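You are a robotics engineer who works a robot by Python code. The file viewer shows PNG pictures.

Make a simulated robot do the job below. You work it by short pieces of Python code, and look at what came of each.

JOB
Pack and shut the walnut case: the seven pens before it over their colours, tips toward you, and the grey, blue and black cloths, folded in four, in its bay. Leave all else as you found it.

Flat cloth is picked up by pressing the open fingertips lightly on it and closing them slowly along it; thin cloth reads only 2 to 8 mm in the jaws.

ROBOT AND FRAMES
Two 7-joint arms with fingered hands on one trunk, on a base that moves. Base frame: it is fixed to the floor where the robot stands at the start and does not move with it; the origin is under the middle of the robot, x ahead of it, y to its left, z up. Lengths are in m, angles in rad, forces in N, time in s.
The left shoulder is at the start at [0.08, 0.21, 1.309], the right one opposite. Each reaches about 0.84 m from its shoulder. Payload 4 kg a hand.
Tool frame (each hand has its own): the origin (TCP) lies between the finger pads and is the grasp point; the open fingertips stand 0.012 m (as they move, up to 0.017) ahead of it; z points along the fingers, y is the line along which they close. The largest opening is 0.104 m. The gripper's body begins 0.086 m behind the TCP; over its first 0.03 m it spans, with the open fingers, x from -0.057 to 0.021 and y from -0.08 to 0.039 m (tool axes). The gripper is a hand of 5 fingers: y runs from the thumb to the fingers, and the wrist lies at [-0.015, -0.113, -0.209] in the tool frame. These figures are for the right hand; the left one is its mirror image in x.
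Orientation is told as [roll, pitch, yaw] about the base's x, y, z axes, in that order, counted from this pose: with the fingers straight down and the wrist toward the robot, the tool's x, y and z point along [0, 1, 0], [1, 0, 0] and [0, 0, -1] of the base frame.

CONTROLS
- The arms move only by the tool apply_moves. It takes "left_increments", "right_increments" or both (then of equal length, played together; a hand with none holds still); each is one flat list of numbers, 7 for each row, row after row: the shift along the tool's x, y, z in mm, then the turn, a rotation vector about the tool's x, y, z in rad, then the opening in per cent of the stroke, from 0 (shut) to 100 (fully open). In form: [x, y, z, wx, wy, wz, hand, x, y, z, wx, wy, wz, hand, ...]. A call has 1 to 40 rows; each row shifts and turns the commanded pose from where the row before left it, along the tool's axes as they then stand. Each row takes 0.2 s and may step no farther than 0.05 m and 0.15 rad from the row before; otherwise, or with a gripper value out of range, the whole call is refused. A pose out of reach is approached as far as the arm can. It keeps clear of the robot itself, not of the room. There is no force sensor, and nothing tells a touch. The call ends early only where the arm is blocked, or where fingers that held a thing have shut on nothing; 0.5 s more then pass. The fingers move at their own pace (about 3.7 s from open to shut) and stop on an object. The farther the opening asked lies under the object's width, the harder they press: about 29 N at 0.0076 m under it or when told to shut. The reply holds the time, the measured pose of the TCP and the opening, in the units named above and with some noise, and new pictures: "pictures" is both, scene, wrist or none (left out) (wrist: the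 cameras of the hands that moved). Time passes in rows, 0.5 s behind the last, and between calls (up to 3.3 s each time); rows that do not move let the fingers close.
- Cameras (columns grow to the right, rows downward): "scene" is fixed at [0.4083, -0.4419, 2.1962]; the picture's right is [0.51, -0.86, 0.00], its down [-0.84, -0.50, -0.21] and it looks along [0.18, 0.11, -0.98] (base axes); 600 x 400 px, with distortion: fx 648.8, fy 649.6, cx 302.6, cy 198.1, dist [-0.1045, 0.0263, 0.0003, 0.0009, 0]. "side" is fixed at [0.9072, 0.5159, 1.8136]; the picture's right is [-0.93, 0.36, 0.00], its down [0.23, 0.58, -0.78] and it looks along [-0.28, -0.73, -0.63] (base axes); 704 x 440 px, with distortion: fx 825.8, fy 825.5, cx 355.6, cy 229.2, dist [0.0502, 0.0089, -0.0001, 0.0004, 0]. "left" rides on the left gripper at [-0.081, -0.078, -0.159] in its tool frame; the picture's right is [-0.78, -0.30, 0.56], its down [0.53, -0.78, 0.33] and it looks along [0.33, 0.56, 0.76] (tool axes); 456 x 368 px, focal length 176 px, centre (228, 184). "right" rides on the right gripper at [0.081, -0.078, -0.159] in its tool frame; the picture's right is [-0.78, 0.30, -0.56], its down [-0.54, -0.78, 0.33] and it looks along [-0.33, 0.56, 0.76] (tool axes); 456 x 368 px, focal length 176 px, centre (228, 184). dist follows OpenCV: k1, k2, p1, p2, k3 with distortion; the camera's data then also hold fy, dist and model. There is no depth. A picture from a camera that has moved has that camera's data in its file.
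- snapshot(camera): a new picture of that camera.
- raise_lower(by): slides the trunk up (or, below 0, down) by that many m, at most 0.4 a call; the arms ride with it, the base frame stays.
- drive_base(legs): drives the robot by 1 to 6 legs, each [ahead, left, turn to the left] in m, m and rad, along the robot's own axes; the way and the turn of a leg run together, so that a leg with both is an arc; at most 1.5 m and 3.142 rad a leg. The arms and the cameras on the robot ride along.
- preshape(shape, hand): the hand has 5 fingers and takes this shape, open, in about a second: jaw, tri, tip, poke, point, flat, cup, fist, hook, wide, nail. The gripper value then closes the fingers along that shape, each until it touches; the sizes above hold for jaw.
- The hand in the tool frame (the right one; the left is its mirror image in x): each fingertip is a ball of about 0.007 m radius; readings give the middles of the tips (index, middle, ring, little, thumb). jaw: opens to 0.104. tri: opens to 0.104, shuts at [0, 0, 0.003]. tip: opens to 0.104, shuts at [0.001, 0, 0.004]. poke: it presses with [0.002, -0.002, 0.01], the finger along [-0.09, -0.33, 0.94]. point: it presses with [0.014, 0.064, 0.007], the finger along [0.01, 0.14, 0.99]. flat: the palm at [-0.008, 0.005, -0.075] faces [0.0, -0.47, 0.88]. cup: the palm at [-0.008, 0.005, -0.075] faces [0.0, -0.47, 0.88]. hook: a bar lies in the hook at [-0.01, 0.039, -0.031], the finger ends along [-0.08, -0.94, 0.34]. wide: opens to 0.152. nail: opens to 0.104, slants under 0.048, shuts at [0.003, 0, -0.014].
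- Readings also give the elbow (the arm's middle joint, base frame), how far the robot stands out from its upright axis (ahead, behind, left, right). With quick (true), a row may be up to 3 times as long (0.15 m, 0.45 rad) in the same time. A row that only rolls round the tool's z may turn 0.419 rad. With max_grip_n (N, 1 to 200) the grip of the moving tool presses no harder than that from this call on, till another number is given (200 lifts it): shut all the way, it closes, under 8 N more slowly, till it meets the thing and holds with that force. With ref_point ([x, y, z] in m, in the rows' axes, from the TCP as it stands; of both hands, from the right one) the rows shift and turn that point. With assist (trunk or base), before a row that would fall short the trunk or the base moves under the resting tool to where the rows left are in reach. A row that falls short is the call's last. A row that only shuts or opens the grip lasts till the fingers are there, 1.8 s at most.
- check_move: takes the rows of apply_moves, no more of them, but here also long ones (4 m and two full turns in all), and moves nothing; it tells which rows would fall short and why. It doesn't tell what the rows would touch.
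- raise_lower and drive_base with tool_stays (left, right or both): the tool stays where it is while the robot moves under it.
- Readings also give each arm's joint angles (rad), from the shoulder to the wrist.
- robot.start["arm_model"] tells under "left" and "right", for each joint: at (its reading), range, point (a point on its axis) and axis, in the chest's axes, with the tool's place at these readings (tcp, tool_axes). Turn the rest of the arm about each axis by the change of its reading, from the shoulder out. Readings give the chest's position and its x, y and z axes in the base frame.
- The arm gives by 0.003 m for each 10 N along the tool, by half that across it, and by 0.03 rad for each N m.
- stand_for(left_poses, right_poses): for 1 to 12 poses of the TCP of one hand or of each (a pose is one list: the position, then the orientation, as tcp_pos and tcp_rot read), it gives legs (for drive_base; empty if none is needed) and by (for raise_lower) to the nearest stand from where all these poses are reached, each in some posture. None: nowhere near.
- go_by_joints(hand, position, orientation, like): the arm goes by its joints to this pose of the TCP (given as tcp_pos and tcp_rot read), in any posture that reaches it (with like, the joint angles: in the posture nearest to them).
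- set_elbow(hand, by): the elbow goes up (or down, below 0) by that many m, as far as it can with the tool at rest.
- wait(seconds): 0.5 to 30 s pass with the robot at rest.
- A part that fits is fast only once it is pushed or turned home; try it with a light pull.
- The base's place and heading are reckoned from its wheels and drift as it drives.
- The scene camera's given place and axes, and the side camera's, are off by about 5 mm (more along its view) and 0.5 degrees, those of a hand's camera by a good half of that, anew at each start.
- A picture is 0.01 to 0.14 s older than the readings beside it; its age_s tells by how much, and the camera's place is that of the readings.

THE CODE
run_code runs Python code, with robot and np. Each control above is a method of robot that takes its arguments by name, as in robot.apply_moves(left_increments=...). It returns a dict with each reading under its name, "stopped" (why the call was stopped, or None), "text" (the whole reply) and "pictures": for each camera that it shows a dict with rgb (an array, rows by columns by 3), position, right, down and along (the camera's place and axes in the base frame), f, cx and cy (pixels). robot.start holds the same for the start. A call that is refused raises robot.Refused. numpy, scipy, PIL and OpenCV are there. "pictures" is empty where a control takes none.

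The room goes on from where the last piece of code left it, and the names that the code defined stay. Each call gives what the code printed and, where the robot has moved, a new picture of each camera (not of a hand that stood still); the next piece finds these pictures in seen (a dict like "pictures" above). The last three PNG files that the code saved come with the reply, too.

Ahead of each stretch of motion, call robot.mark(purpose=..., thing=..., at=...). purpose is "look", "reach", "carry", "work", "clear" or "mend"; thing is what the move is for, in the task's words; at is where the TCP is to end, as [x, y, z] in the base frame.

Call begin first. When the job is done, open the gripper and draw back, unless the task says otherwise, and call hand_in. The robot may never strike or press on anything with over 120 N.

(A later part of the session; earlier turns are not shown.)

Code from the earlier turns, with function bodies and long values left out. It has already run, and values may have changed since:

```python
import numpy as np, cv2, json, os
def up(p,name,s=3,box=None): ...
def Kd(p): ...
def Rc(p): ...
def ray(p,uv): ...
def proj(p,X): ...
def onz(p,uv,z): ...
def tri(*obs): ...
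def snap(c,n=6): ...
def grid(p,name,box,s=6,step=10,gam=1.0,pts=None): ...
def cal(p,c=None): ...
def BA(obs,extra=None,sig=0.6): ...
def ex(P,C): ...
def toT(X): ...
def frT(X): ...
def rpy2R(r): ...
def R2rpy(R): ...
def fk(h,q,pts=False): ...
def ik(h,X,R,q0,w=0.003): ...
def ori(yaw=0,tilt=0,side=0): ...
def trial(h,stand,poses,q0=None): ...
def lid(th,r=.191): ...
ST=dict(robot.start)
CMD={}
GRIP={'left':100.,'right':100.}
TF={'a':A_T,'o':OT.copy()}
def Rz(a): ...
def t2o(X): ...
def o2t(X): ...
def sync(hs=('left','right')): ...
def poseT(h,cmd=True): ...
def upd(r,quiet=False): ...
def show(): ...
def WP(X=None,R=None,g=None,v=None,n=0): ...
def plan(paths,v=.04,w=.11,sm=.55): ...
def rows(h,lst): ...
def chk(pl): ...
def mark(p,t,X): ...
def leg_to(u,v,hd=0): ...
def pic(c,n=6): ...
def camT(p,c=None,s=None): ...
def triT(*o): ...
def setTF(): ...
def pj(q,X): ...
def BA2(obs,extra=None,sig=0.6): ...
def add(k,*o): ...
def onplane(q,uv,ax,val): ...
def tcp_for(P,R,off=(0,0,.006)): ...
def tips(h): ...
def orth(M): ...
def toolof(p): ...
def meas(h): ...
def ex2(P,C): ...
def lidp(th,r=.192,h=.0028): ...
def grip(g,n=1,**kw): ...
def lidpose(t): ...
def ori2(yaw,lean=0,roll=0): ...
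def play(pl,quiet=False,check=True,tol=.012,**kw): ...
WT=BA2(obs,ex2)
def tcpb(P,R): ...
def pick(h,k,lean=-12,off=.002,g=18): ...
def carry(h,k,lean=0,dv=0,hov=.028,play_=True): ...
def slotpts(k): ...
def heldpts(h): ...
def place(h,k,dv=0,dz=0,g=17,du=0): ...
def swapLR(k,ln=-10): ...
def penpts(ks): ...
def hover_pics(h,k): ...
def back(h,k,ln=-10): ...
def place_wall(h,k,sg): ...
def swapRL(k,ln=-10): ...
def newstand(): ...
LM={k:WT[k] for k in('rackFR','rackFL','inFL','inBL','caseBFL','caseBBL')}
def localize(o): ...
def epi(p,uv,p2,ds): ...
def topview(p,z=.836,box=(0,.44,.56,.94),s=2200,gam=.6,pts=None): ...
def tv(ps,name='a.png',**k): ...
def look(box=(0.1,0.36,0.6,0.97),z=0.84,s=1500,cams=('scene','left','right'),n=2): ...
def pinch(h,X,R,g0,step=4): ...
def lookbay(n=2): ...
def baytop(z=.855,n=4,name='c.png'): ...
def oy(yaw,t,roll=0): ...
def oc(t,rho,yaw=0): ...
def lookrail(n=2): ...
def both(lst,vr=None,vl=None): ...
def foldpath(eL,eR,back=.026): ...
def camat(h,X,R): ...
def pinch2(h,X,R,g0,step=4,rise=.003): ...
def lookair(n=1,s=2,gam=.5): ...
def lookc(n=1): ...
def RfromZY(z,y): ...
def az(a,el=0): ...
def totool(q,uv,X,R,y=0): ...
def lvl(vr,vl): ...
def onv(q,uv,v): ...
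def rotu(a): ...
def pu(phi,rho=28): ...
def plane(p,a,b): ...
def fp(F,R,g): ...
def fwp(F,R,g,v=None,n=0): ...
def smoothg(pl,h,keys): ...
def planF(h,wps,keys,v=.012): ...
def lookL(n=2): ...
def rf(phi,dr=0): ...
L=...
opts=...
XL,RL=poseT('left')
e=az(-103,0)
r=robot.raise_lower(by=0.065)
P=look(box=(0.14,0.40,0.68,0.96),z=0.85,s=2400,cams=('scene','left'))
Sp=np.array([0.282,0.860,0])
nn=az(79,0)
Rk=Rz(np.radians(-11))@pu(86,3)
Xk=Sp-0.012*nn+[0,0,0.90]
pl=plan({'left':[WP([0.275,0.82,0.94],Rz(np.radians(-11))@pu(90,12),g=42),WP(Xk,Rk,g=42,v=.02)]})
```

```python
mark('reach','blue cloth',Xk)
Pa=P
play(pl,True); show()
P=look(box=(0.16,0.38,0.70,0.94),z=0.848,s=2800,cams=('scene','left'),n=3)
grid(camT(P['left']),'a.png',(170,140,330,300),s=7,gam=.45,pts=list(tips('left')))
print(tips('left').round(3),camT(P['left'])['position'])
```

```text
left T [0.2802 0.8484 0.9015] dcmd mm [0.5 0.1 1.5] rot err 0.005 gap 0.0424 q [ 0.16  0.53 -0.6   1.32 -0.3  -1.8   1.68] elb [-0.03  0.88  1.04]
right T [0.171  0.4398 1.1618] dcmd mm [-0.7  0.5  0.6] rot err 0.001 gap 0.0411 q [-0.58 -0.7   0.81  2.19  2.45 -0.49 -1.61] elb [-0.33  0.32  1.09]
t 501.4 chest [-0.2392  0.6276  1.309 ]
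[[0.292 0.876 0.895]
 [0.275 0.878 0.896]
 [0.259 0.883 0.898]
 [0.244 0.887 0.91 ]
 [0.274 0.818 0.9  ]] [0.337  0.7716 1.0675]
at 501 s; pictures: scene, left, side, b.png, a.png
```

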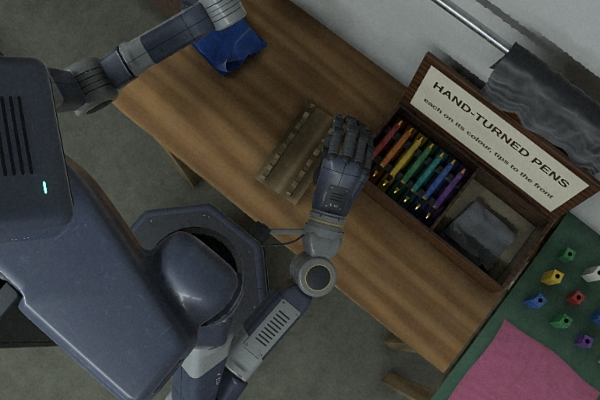

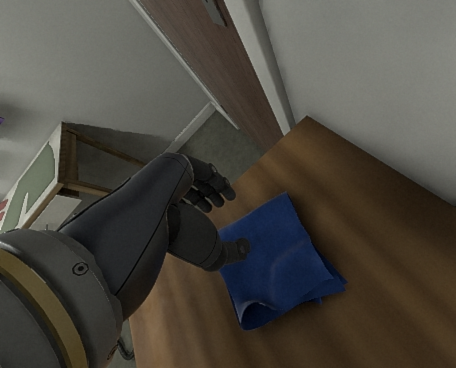

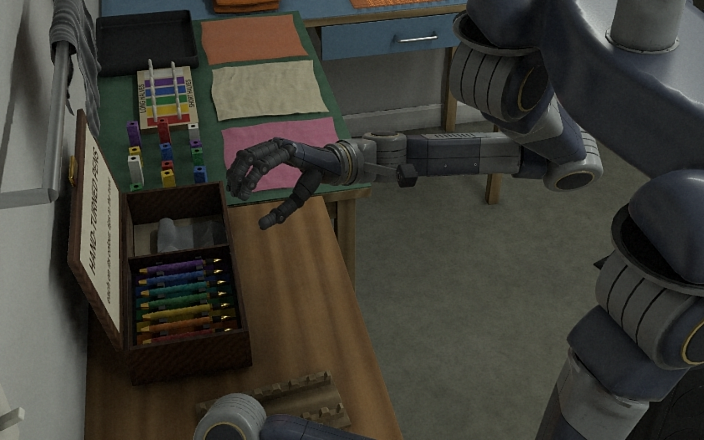

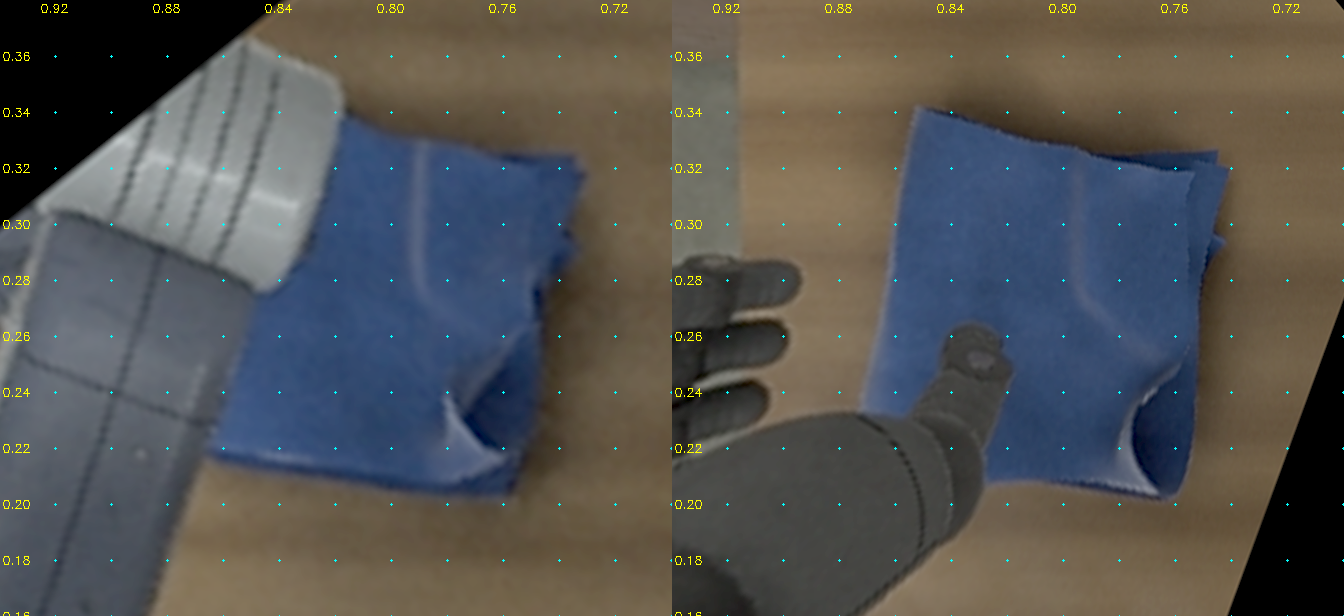

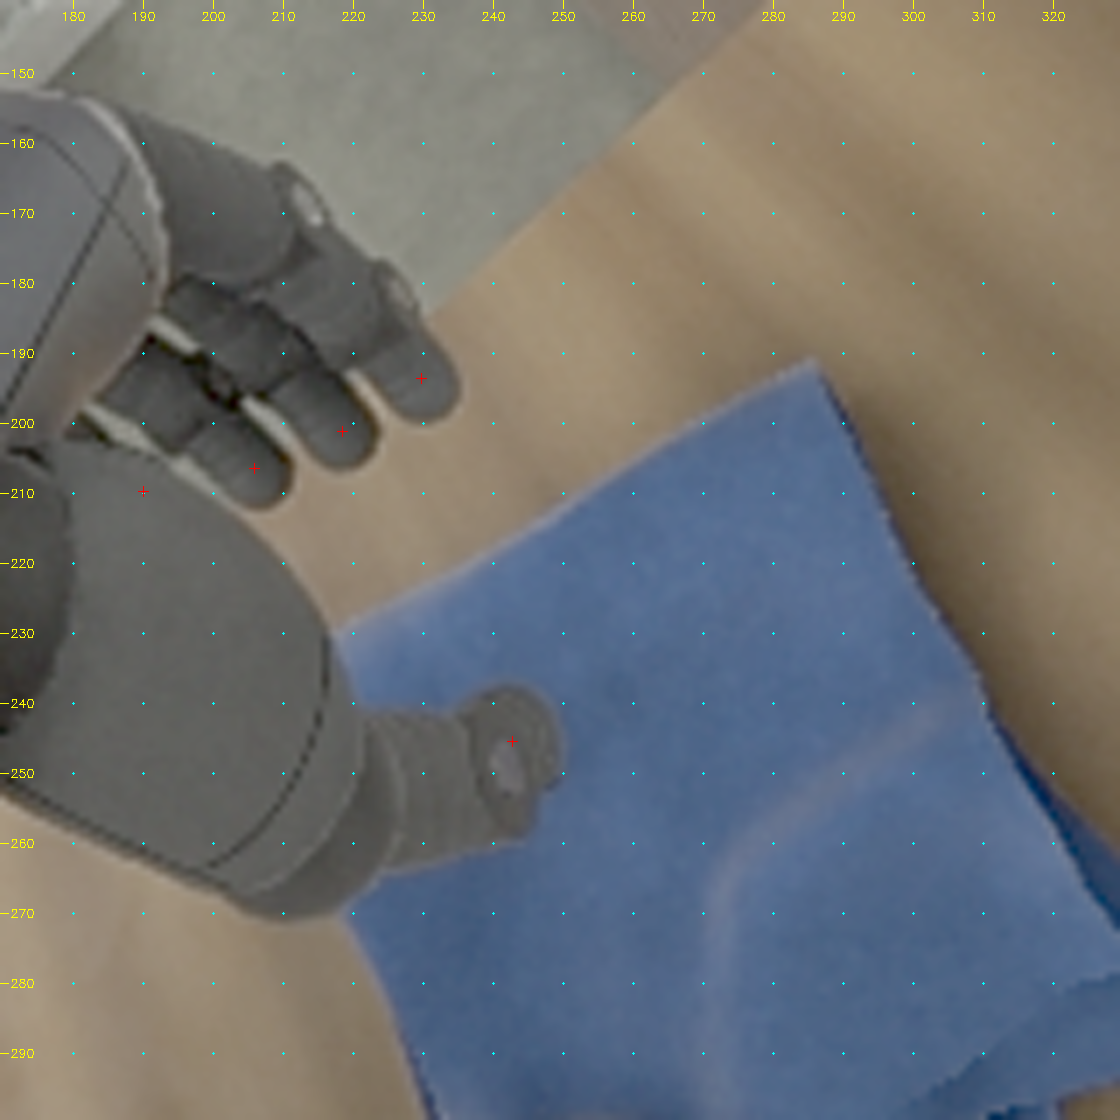

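```python
X0=np.array([0.2815,0.8475,0.8435])
mark('reach','blue cloth',X0)
play(plan({'left':[WP(X0+[0,0,.015],Rk,g=42,v=.02),WP(X0,Rk,g=42,v=.008)]}),True); show(); print(tips('left').round(4))
def spine_pinch(h,X0,R,g0,f=20,gend=6,rise=.002):
    gs=list(range(g0-4,0,-4))+[0,0]; yh=R[:,1].copy(); yh[2]=0
    pos=lambda g:X0-yh*.052*(g0-max(g,gend))/100+[0,0,rise*np.clip((16-g)/16,0,1)]
    for k in range(4):
        seq=[(pos(g+3),R,g) for g in gs]; seq[-1]=(pos(0),R,0)
        r=robot.apply_moves(**{h+'_increments':rows(h,seq)},max_grip_n=f); upd(r,True)
        if not r.get('stopped'): break
        print(r['stopped']); sync([h]); gn=ST[h+'_finger_gap']/.104*100; gs=[g for g in gs if g<gn-2] or [0]
    CMD[h]=(t2o(seq[-1][0]),Rz(TF['a'])@R); GRIP[h]=0; print('gap',ST[h+'_finger_gap'],np.round(ST[h+'_fingertips'],4))
spine_pinch('left',X0,Rk,42)
P={c:pic(c,2) for c in ('left','scene')}
grid(camT(P['left']),'a.png',(170,140,370,330),s=6,gam=.42)
grid(camT(P['scene']),'b.png',(170,0,290,90),s=9,gam=.45)
```

```text
left T [0.2817 0.8471 0.8454] dcmd mm [ 0.2 -0.4  1.9] rot err 0.007 gap 0.0424 q [ 0.14  0.49 -0.6   1.17 -0.31 -1.64  1.76] elb [-0.04  0.87  1.04]
right T [0.1709 0.4398 1.1618] dcmd mm [-0.8  0.5  0.6] rot err 0.001 gap 0.0411 q [-0.58 -0.7   0.81  2.19  2.45 -0.49 -1.61] elb [-0.33  0.32  1.09]
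t 503.0 chest [-0.2394  0.6276  1.3091]
[[0.2934 0.8746 0.8394]
 [0.2768 0.877  0.8399]
 [0.2602 0.8821 0.8421]
 [0.2458 0.8856 0.8543]
 [0.2758 0.8171 0.8439]]
gap 0.0062 [[-0.0053  0.0116  0.0041]
 [ 0.011   0.0103  0.004 ]
 [ 0.0283  0.0064  0.0003]
 [ 0.0427  0.0079 -0.0128]
 [-0.0022 -0.0032  0.    ]]
at 506 s; pictures: scene, left, side, a.png, b.png
```

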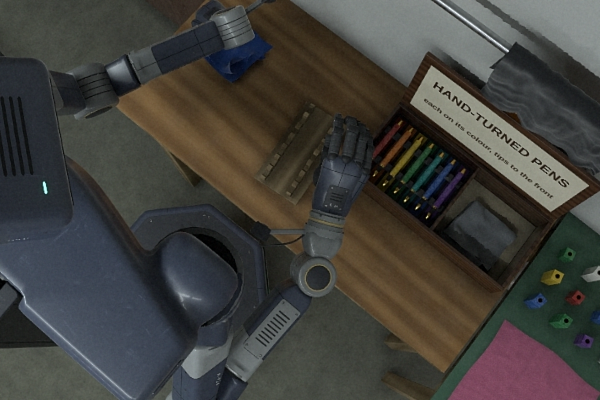

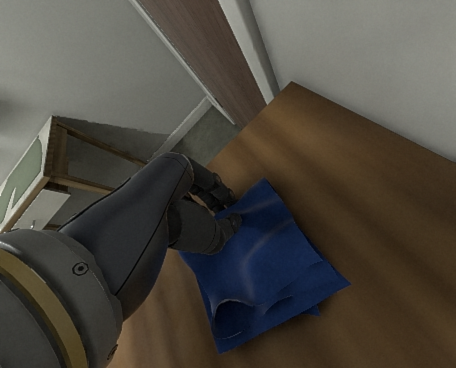

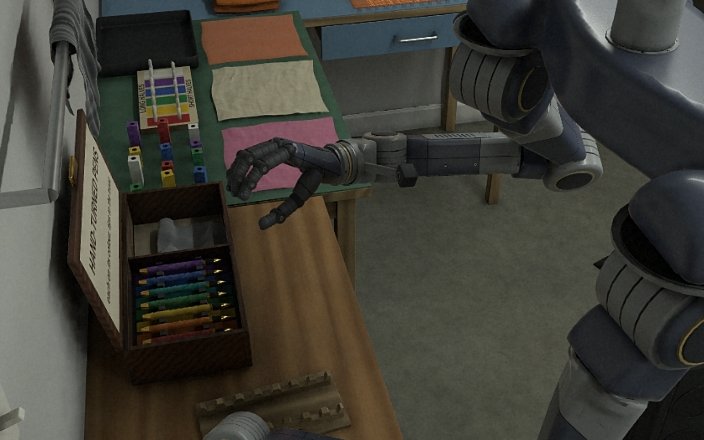

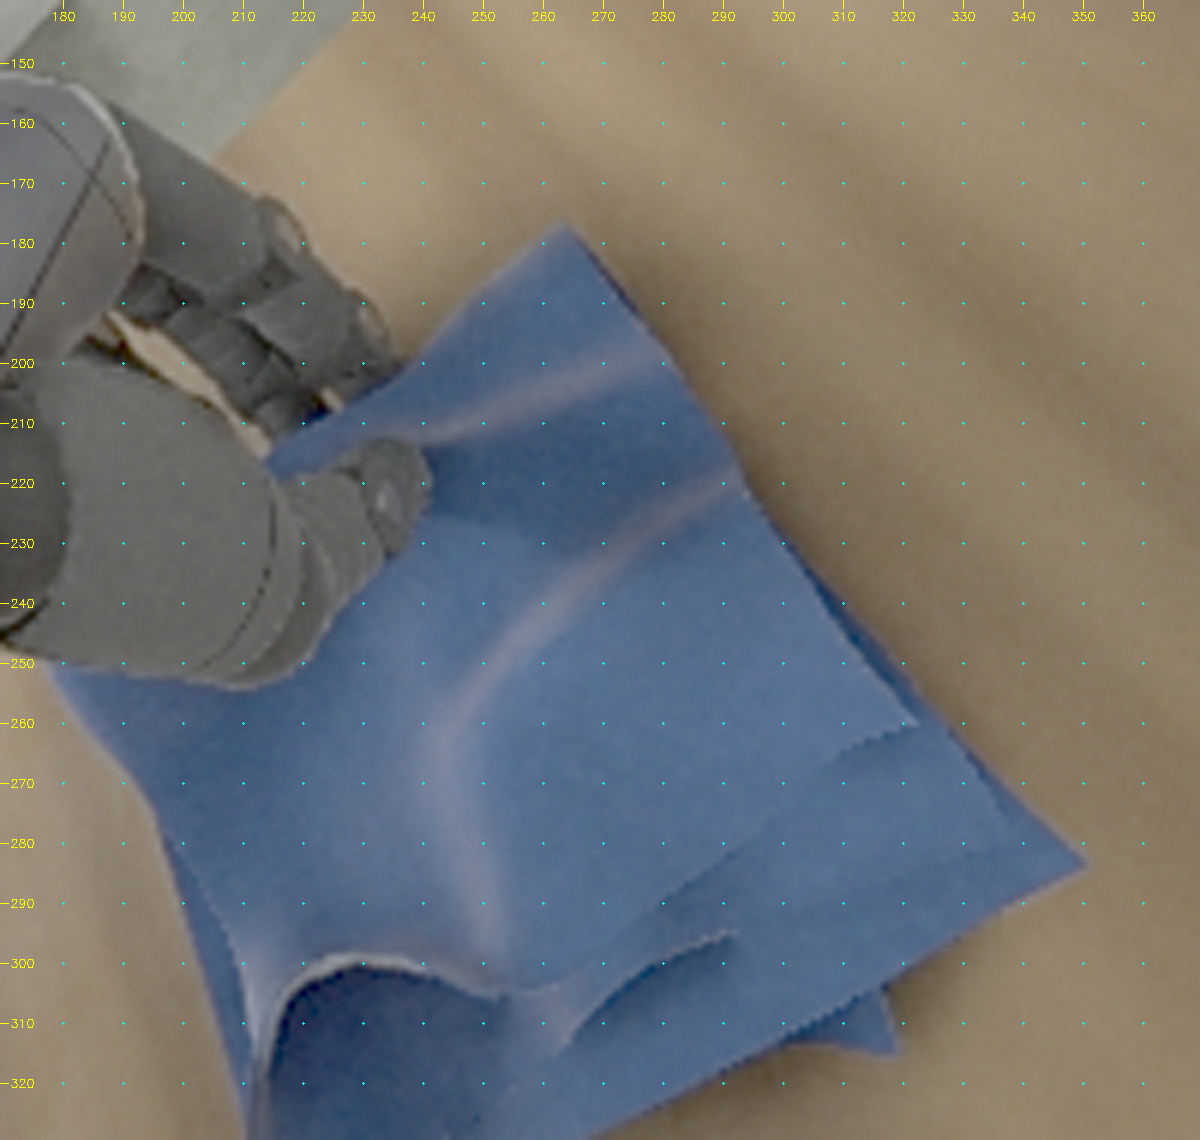

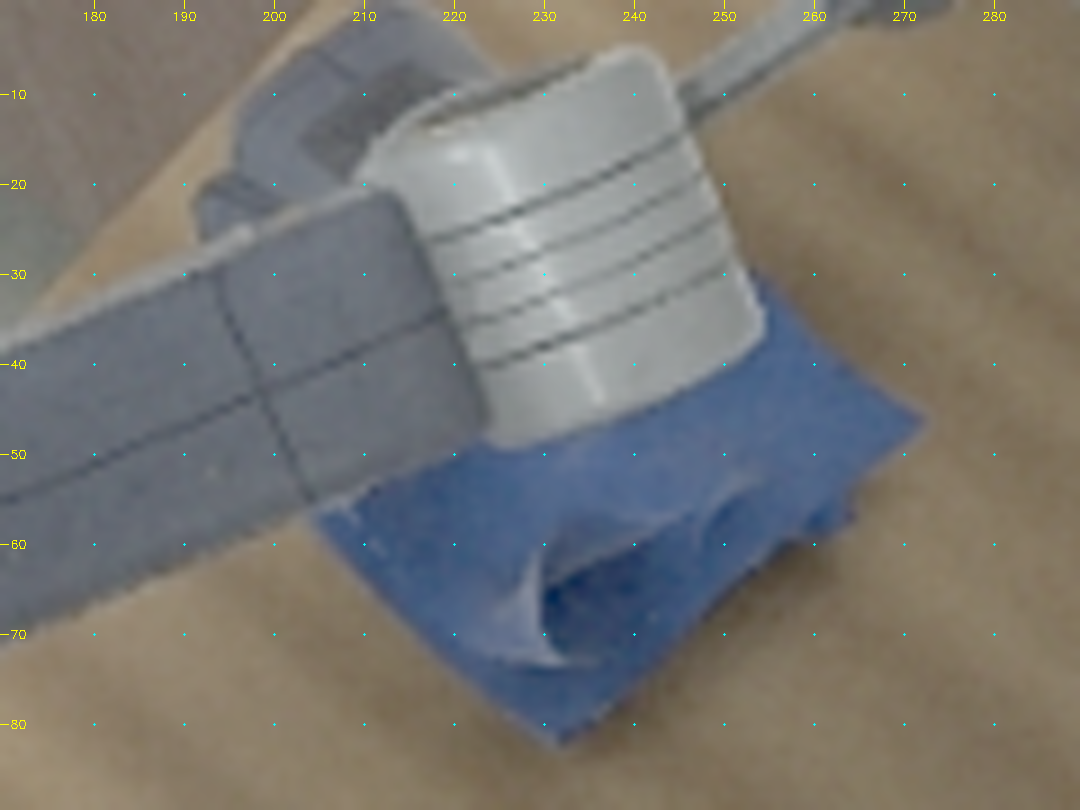

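```python
XL,RL=poseT('left')
mark('carry','blue cloth',XL+[0,-.005,.045])
play(plan({'left':[WP(XL+[0,0,.012],RL,g=0,v=.006),WP(XL+[-.002,-.008,.045],RL,g=0,v=.012)]}),True); show(); print(np.round(ST['left_fingertips'],4))
P={c:pic(c,2) for c in ('left','scene','right')}
grid(camT(P['left']),'a.png',(170,140,370,350),s=5,gam=.42)
grid(camT(P['scene']),'b.png',(170,0,290,90),s=9,gam=.45)
```

```text
left T [0.2759 0.8203 0.8921] dcmd mm [-0.  -0.9  1.6] rot err 0.006 gap 0.006 q [ 0.1   0.53 -0.63  1.28 -0.28 -1.81  1.76] elb [-0.03  0.87  1.04]
right T [0.171  0.4397 1.1618] dcmd mm [-0.7  0.4  0.6] rot err 0.000 gap 0.0411 q [-0.59 -0.7   0.81  2.2   2.45 -0.48 -1.61] elb [-0.33  0.31  1.09]
t 507.8 chest [-0.2392  0.6275  1.3084]
[[-0.0053  0.0116  0.0041]
 [ 0.0109  0.0105  0.0034]
 [ 0.0283  0.0064  0.0003]
 [ 0.0422  0.0069 -0.0128]
 [-0.0022 -0.0032  0.    ]]
at 508 s; pictures: scene, left, side, a.png, b.png
```

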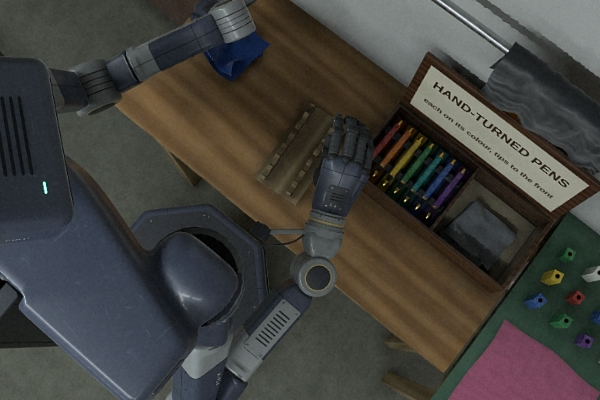

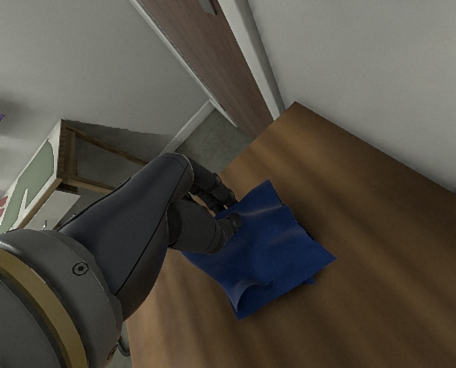

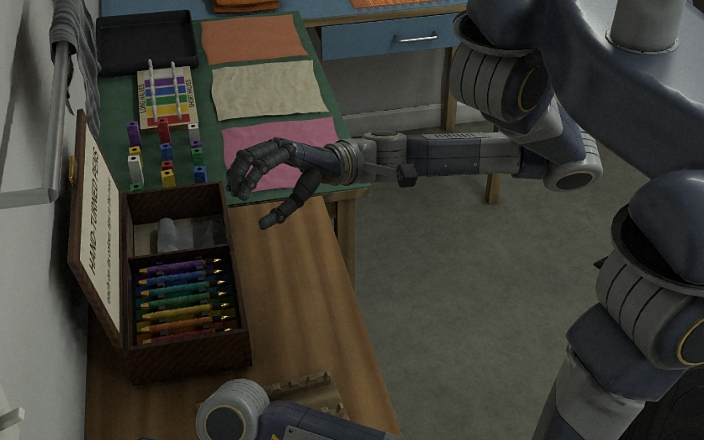

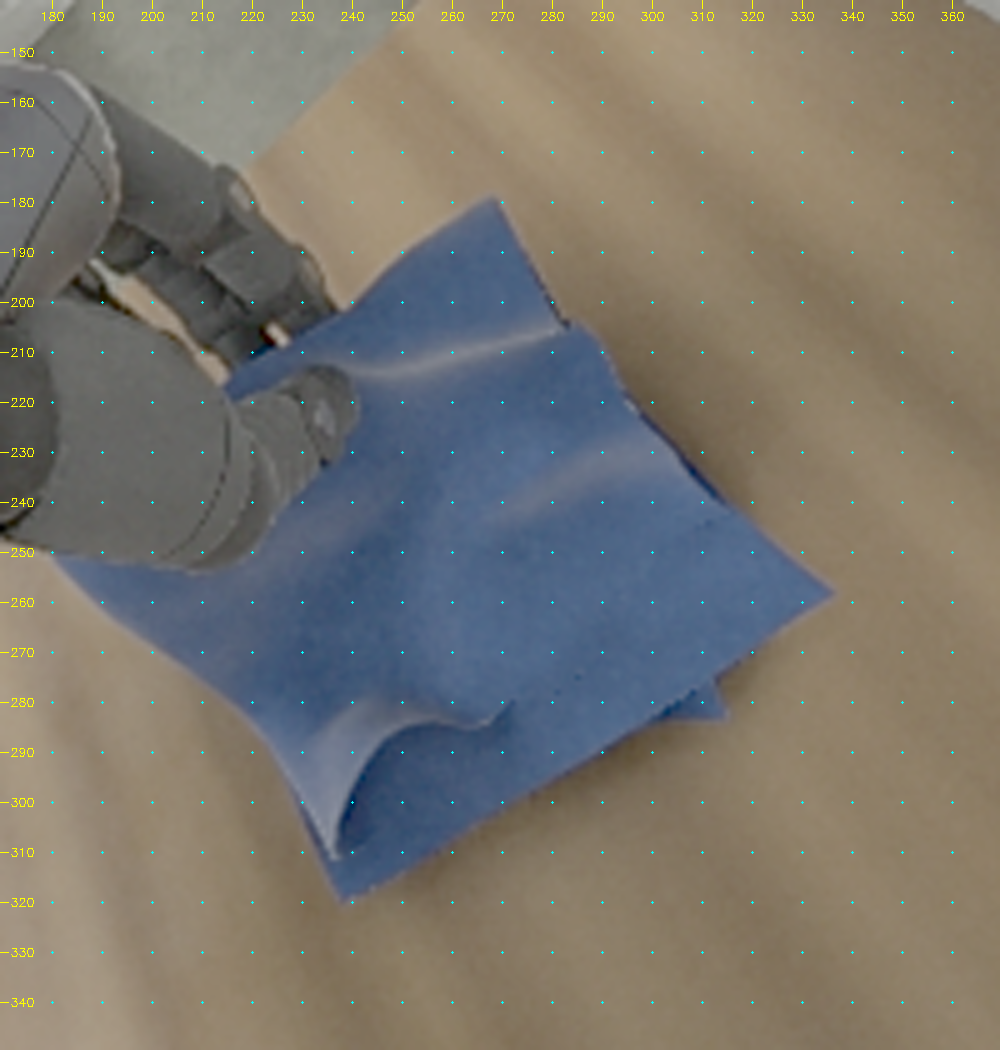

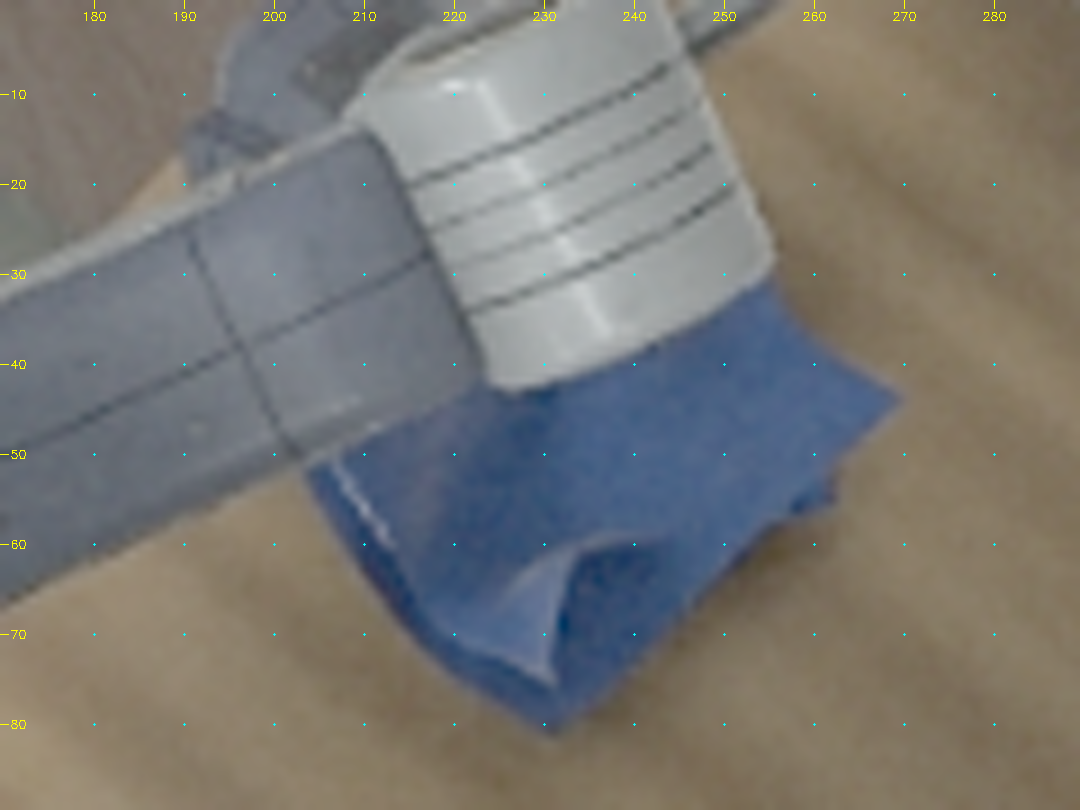

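```python
q=camT(P['left'])
for X in ([0.34,0.84,0.85],[0.34,0.83,0.85],[0.335,0.82,0.85],[0.335,0.82,0.87]): print(X,pj(q,np.array(X)).round(1))
for uv in [(268.5,179),(284,204),(290,209),(296,222),(337,258),(311,244),(238,320),(237,312)]: print(uv,[onz(q,uv,z).round(3) for z in (.84,.86,.88)])
P={c:pic(c,6) for c in ('left','right')}
grid(camT(P['left']),'a.png',(240,165,345,270),s=10,gam=.38)
grid(camT(P['right']),'b.png',(0,290,70,368),s=12,gam=.38)
```

```text
[0.34, 0.84, 0.85] [276.9 178.5]
[0.34, 0.83, 0.85] [282.  183.9]
[0.335, 0.82, 0.85] [284.2 192.3]
[0.335, 0.82, 0.87] [280.  187.5]
(268.5, 179) [array([0.332, 0.852, 0.84 ]), array([0.332, 0.842, 0.86 ]), array([0.332, 0.832, 0.88 ])]
(284, 204) [array([0.325, 0.812, 0.84 ]), array([0.326, 0.806, 0.86 ]), array([0.327, 0.8  , 0.88 ])]
(290, 209) [array([0.327, 0.803, 0.84 ]), array([0.327, 0.798, 0.86 ]), array([0.328, 0.792, 0.88 ])]
(296, 222) [array([0.322, 0.787, 0.84 ]), array([0.323, 0.783, 0.86 ]), array([0.324, 0.779, 0.88 ])]
(337, 258) [array([0.329, 0.737, 0.84 ]), array([0.33 , 0.738, 0.86 ]), array([0.33 , 0.738, 0.88 ])]
(311, 244) [array([0.319, 0.76 , 0.84 ]), array([0.32 , 0.759, 0.86 ]), array([0.321, 0.757, 0.88 ])]
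(238, 320) [array([0.199, 0.742, 0.84 ]), array([0.212, 0.742, 0.86 ]), array([0.224, 0.742, 0.88 ])]
(237, 312) [array([0.203, 0.749, 0.84 ]), array([0.214, 0.748, 0.86 ]), array([0.226, 0.748, 0.88 ])]
at 508 s; pictures: a.png, b.png
```

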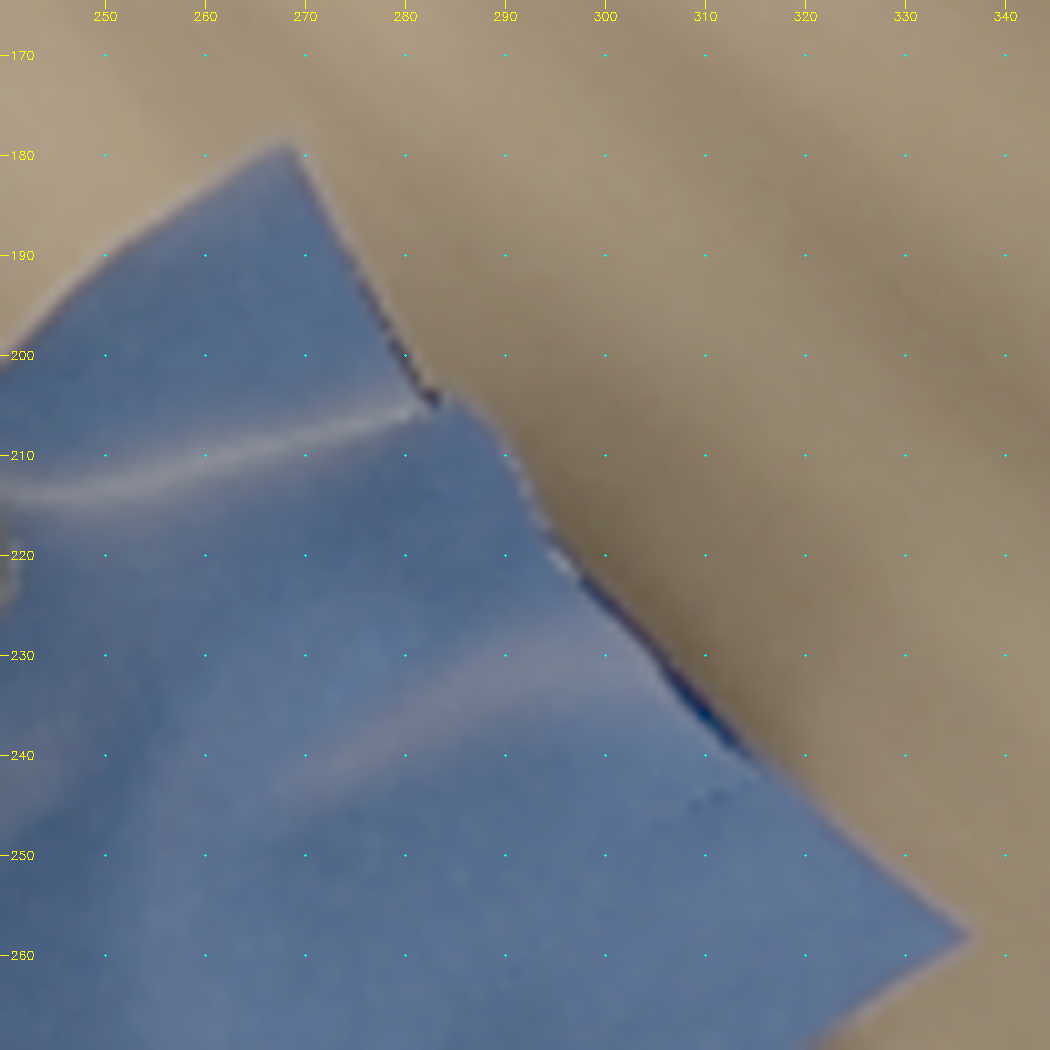

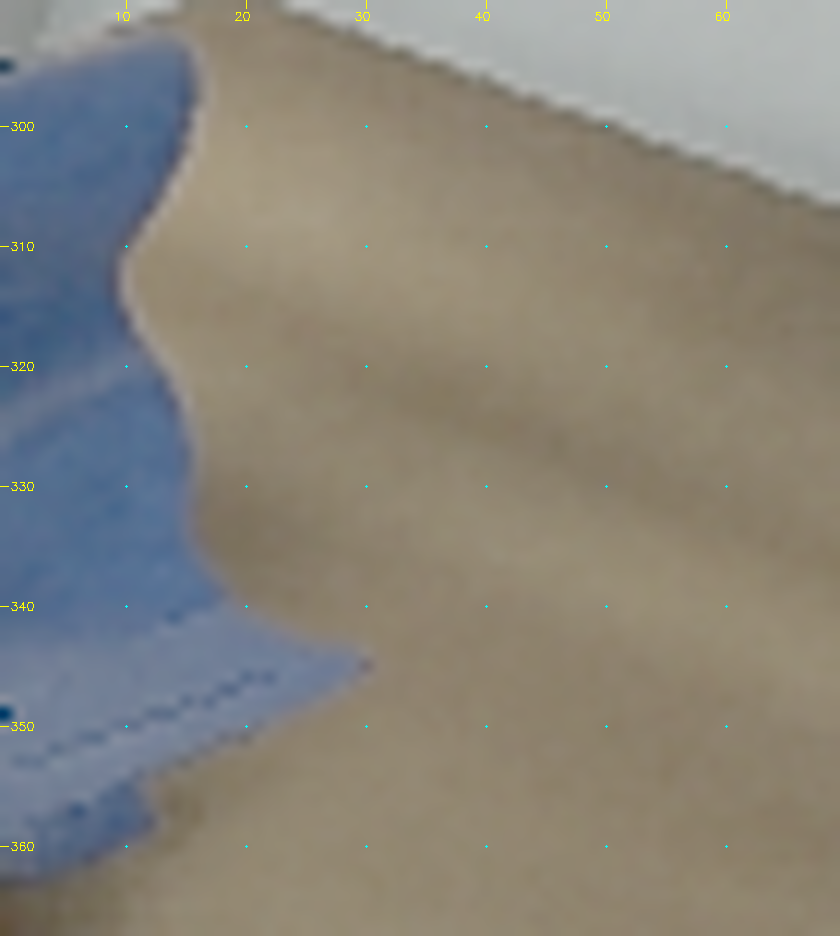

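```python
S=pic('side',2); C=pic('scene',2)
print('green corner',onz(camT(S),(370,188),.83).round(3),'green leg',onz(camT(S),(346,205),.78).round(3), 'own leg',onz(camT(C),(395,345),.0).round(3), onz(camT(C),(390,385),.0).round(3))
pl=plan({'left':[WP([0.268,0.795,0.96],Rz(np.radians(-13))@pu(88,6),g=0,v=.016),WP([0.235,0.765,1.02],ori(55,10),g=0,v=.02),WP([0.165,0.68,1.05],ori(5,14),g=0,v=.025)],
         'right':[WP([0.17,0.415,1.16],oc(66,35,-3)),WP([0.17,0.39,1.16],oc(68,35,-3)),WP([0.17,0.355,1.16],oc(72,35,-3))]},w=.1)
mark('carry','blue cloth',[0.165,0.68,1.05])
play(pl,True); show()
P={c:pic(c,2) for c in ('left','scene','right','side')}
grid(camT(P['left']),'a.png',(170,140,370,350),s=5,gam=.42)
grid(camT(P['scene']),'b.png',(130,0,290,120),s=7,gam=.45)
print(leg_to(-0.265,0.19))
```

```text
green corner [-0.098 -0.008  0.83 ] green leg [-0.053 -0.028  0.78 ] own leg [0.049 0.004 0.   ] [-0.064 -0.062  0.   ]
left T [0.1646 0.6791 1.0508] dcmd mm [-0.4 -0.9  0.8] rot err 0.004 gap 0.006 q [ 0.22  0.27 -1.11  2.18 -0.47 -1.72  0.79] elb [-0.1   0.87  1.02]
right T [0.1695 0.3552 1.1609] dcmd mm [-0.5  0.2  0.9] rot err 0.005 gap 0.0411 q [-0.53 -0.53  1.11  1.94  2.45 -0.91 -1.55] elb [-0.3   0.35  1.05]
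t 512.3 chest [-0.2397  0.6273  1.308 ]
[-0.027627229603346053, -0.43537804852247747, -0.023012554437682048]
at 513 s; pictures: scene, right, left, side, a.png, b.png
```

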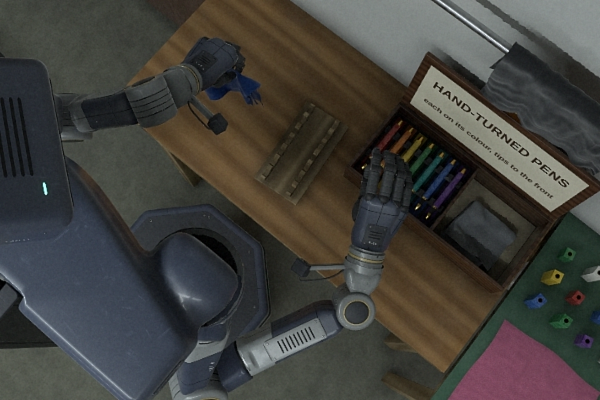

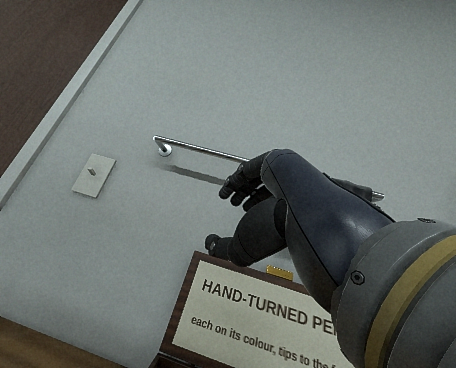

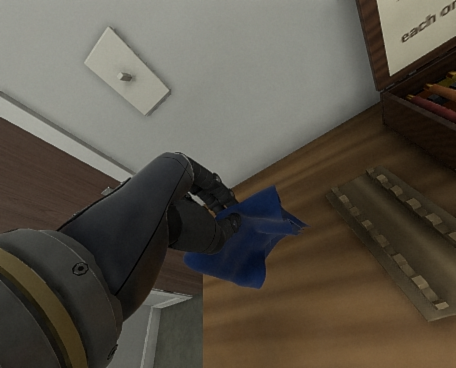

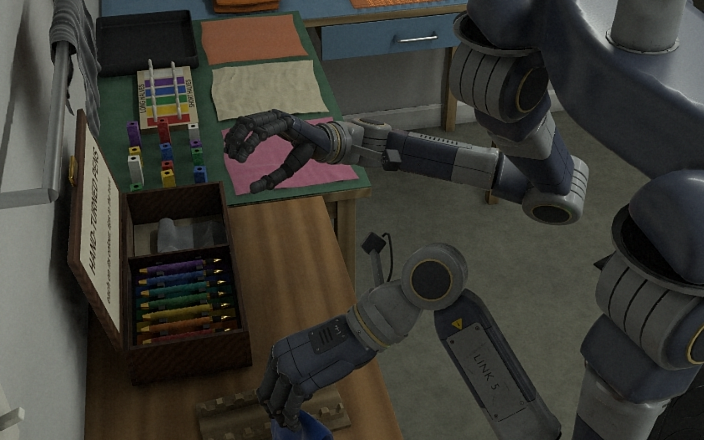

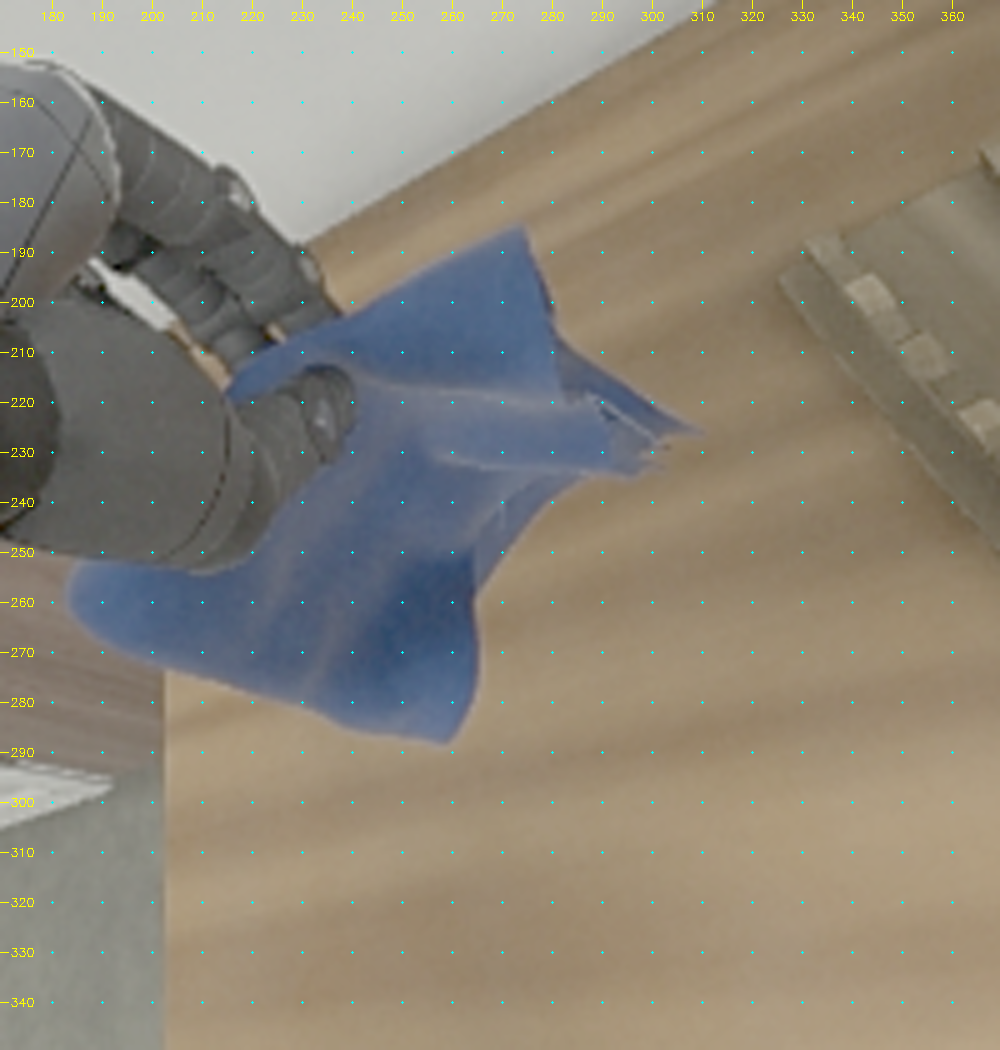

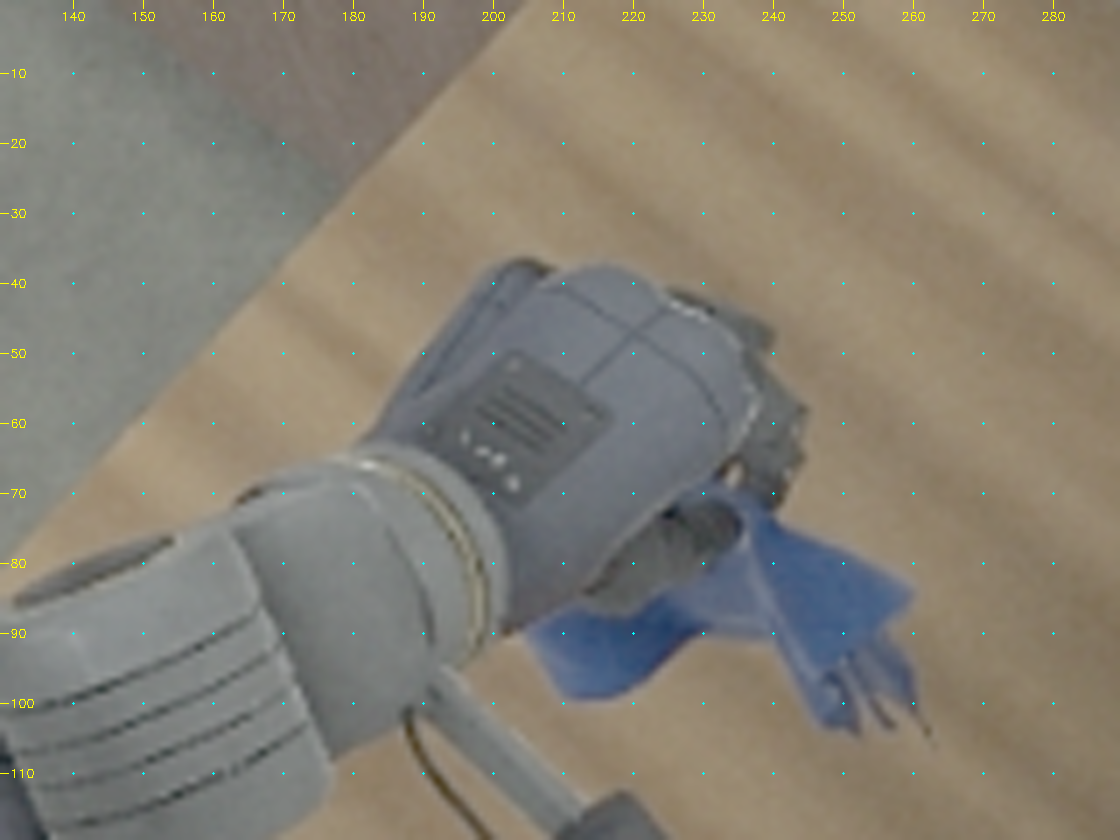

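```python
grid(camT(P['scene']),'a.png',(110,185,470,400),s=4,gam=.45)
grid(camT(P['side']),'b.png',(290,150,420,330),s=6,gam=.45)
for uv in [(140,212),(205,204),(262,237),(270,318),(221,369)]:
    print(uv,[ (onz(camT(P['scene']),uv,z)-[-0.2397-.004,0.6273,0])[:2].round(3) for z in (.1,.2,.3)])
print(ST['stands out'])
```

```text
(140, 212) [array([0.093, 0.302]), array([0.094, 0.271]), array([0.096, 0.24 ])]
(205, 204) [array([0.25 , 0.153]), array([0.244, 0.129]), array([0.237, 0.105])]
(262, 237) [array([ 0.285, -0.063]), array([ 0.277, -0.077]), array([ 0.269, -0.09 ])]
(270, 318) [array([ 0.101, -0.249]), array([ 0.102, -0.254]), array([ 0.103, -0.258])]
(221, 369) [array([-0.119, -0.231]), array([-0.108, -0.237]), array([-0.097, -0.242])]
[0.45, 0.27, 0.32, 0.46]
at 513 s; pictures: a.png, b.png
```

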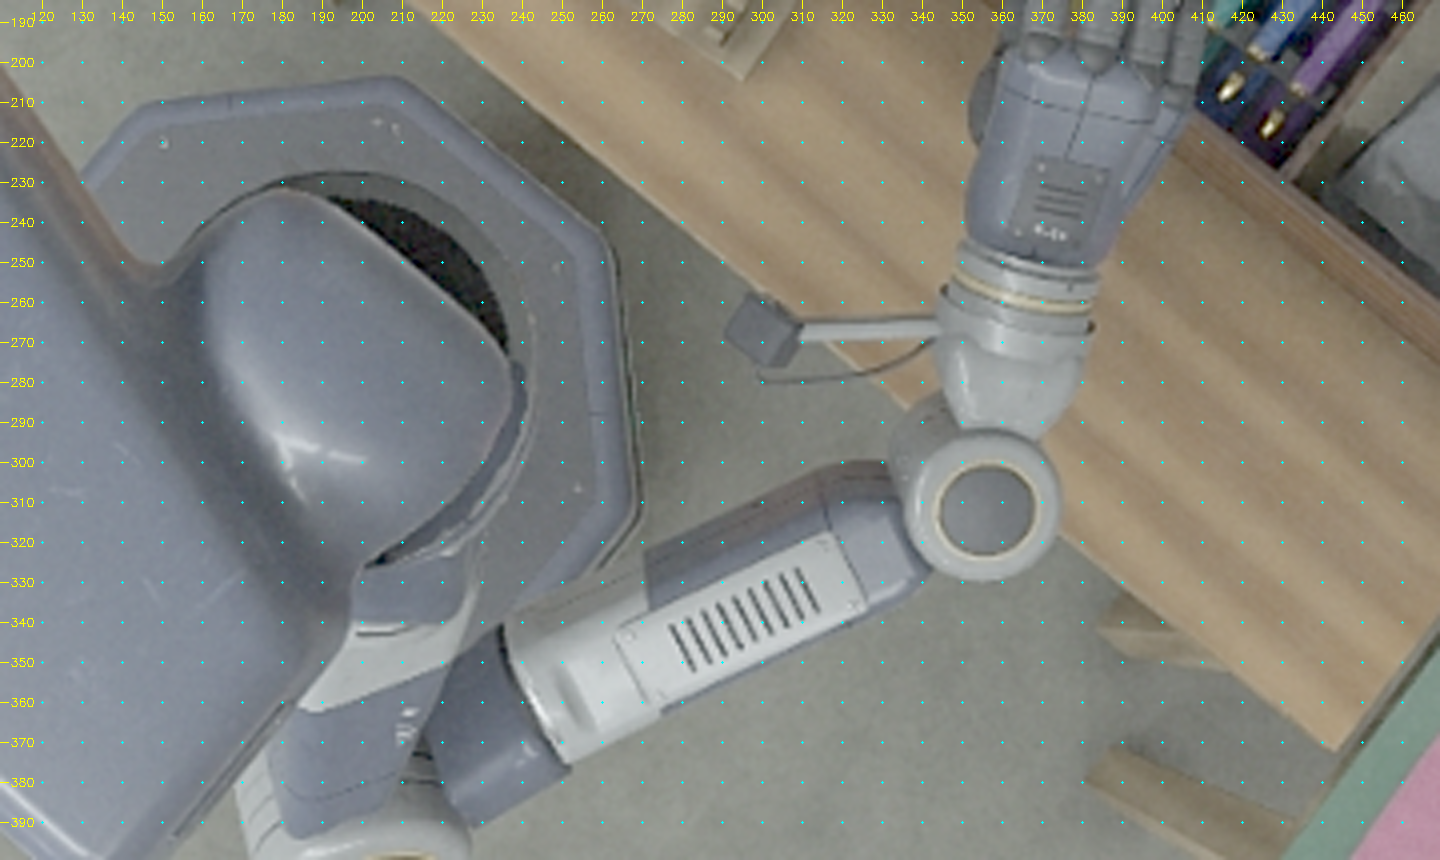

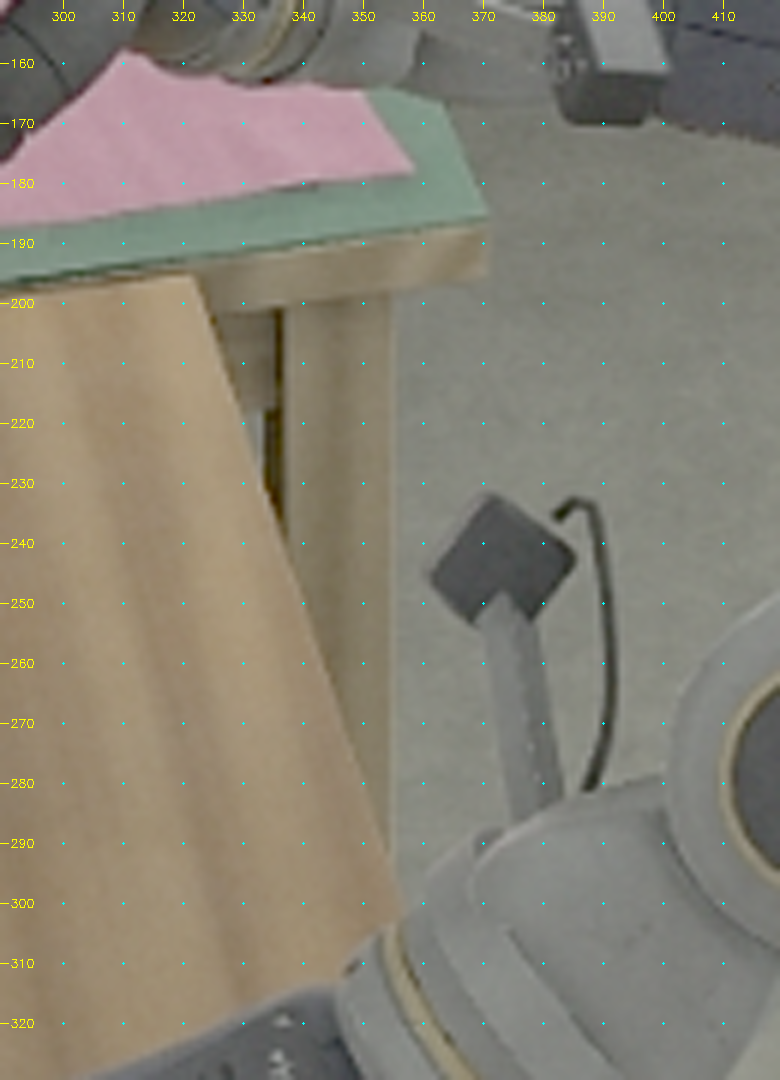

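```python
mark('carry','blue cloth',[0.145,0.282,1.05])
r=robot.drive_base(legs=[leg_to(-0.26,0.23)]); upd(r,True); print(r.get('stopped')); newstand()
P={c:pic(c,3) for c in ('left','scene','right','side')}
pts=[LM[k] for k in ('inFL','inBL','caseBFL')]+[np.array(x) for x in ([0.203,0.024,0.913],[0.369,0.024,0.913],[0.203,0.198,0.913],[0.369,0.198,0.913])]
grid(camT(P['left']),'a.png',(170,20,456,330),s=4,gam=.45,pts=pts)
grid(camT(P['right']),'b.png',(0,100,280,368),s=4,gam=.45,pts=pts)
print(WT if 'WT' in globals() else None)
```

```text
None
left T [0.1469 0.2812 1.0506] dcmd mm [0. 0. 0.] rot err 0.000 gap 0.006 q [ 0.22  0.27 -1.11  2.18 -0.47 -1.72  0.79] elb [-0.11  0.48  1.02]
right T [ 0.1449 -0.0423  1.1609] dcmd mm [0. 0. 0.] rot err 0.000 gap 0.0411 q [-0.54 -0.53  1.11  1.94  2.45 -0.91 -1.55] elb [-0.33 -0.04  1.05]
t 515.6 chest [-0.2583  0.2373  1.308 ]
{'caseTFL': array([0.1957, 0.4146, 0.9235]), 'caseTBL': array([0.3767, 0.414 , 0.923 ]), 'caseBFL': array([0.1953, 0.4141, 0.8356]), 'caseBBL': array([0.3767, 0.414 , 0.8354]), 'caseTFR': array([0.1966, 0.0157, 0.9233]), 'caseTBR': array([0.377 , 0.0159, 0.9235]), 'tabFL': array([0.1771, 0.245 , 0.9209]), 'tabFR': array([0.1771, 0.1855, 0.9208]), 'tabBL': array([0.1932, 0.245 , 0.9226]), 'tableFR': array([ 0.0027, -0.0019,  0.834 ]), 'pinkBL': array([ 0.1687, -0.0396,  0.8345]), 'blueR': array([0.3669, 0.3508, 1.1926]), 'blackL': array([0.3644, 0.2935, 1.1985]), 'blackR': array([0.3631, 0.0682, 1.2087]), 'orangeTip': array([0.103 , 0.4427, 0.8564]), 'orangeEnd': array([0.0888, 0.5774, 0.8577]), 'tealTip': array([0.2688, 0.4601, 0.8577]), 'blueEnd': array([0.1303, 0.4446, 0.8594]), 'rackFR': array([0.0808, 0.4526, 0.8355]), 'rackFL': array([0.0691, 0.5603, 0.8353]), 'hole_y': array([ 0.2942, -0.0585,  0.8946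]), 'hole_b': array([ 0.2321, -0.059 ,  0.894 ]), 'hole_r': array([ 0.2939, -0.1249,  0.872 ]), 'hole_g': array([ 0.2322, -0.1243,  0.8946]), 'greyCorner': array([0.3834, 0.6918, 0.8381]), 'caseBFR': array([0.1961, 0.0143, 0.8327]), 'tabBR': array([0.1931, 0.186 , 0.9226]), 'yBL': array([0.3633, 0.3438, 0.8767]), 'yBR': array([0.3637, 0.3218, 0.876 ]), 'oBL': array([0.3637, 0.3718, 0.8764]), 'oBR': array([0.3629, 0.3502, 0.8771]), 'pBL': array([0.3634, 0.2311, 0.8759]), 'pBR': array([0.3628, 0.2108, 0.8778]), 'divF': array([0.2038, 0.2054, 0.9123]), 'divB': array([0.3694, 0.2016, 0.9076]), 'inFL': array([0.203 , 0.4073, 0.913 ]), 'inBL': array([0.3681, 0.4063, 0.913 ]), 'bayBR': array([0.3683, 0.0237, 0.8437])}
at 516 s; pictures: scene, right, left, side, a.png, b.png
```

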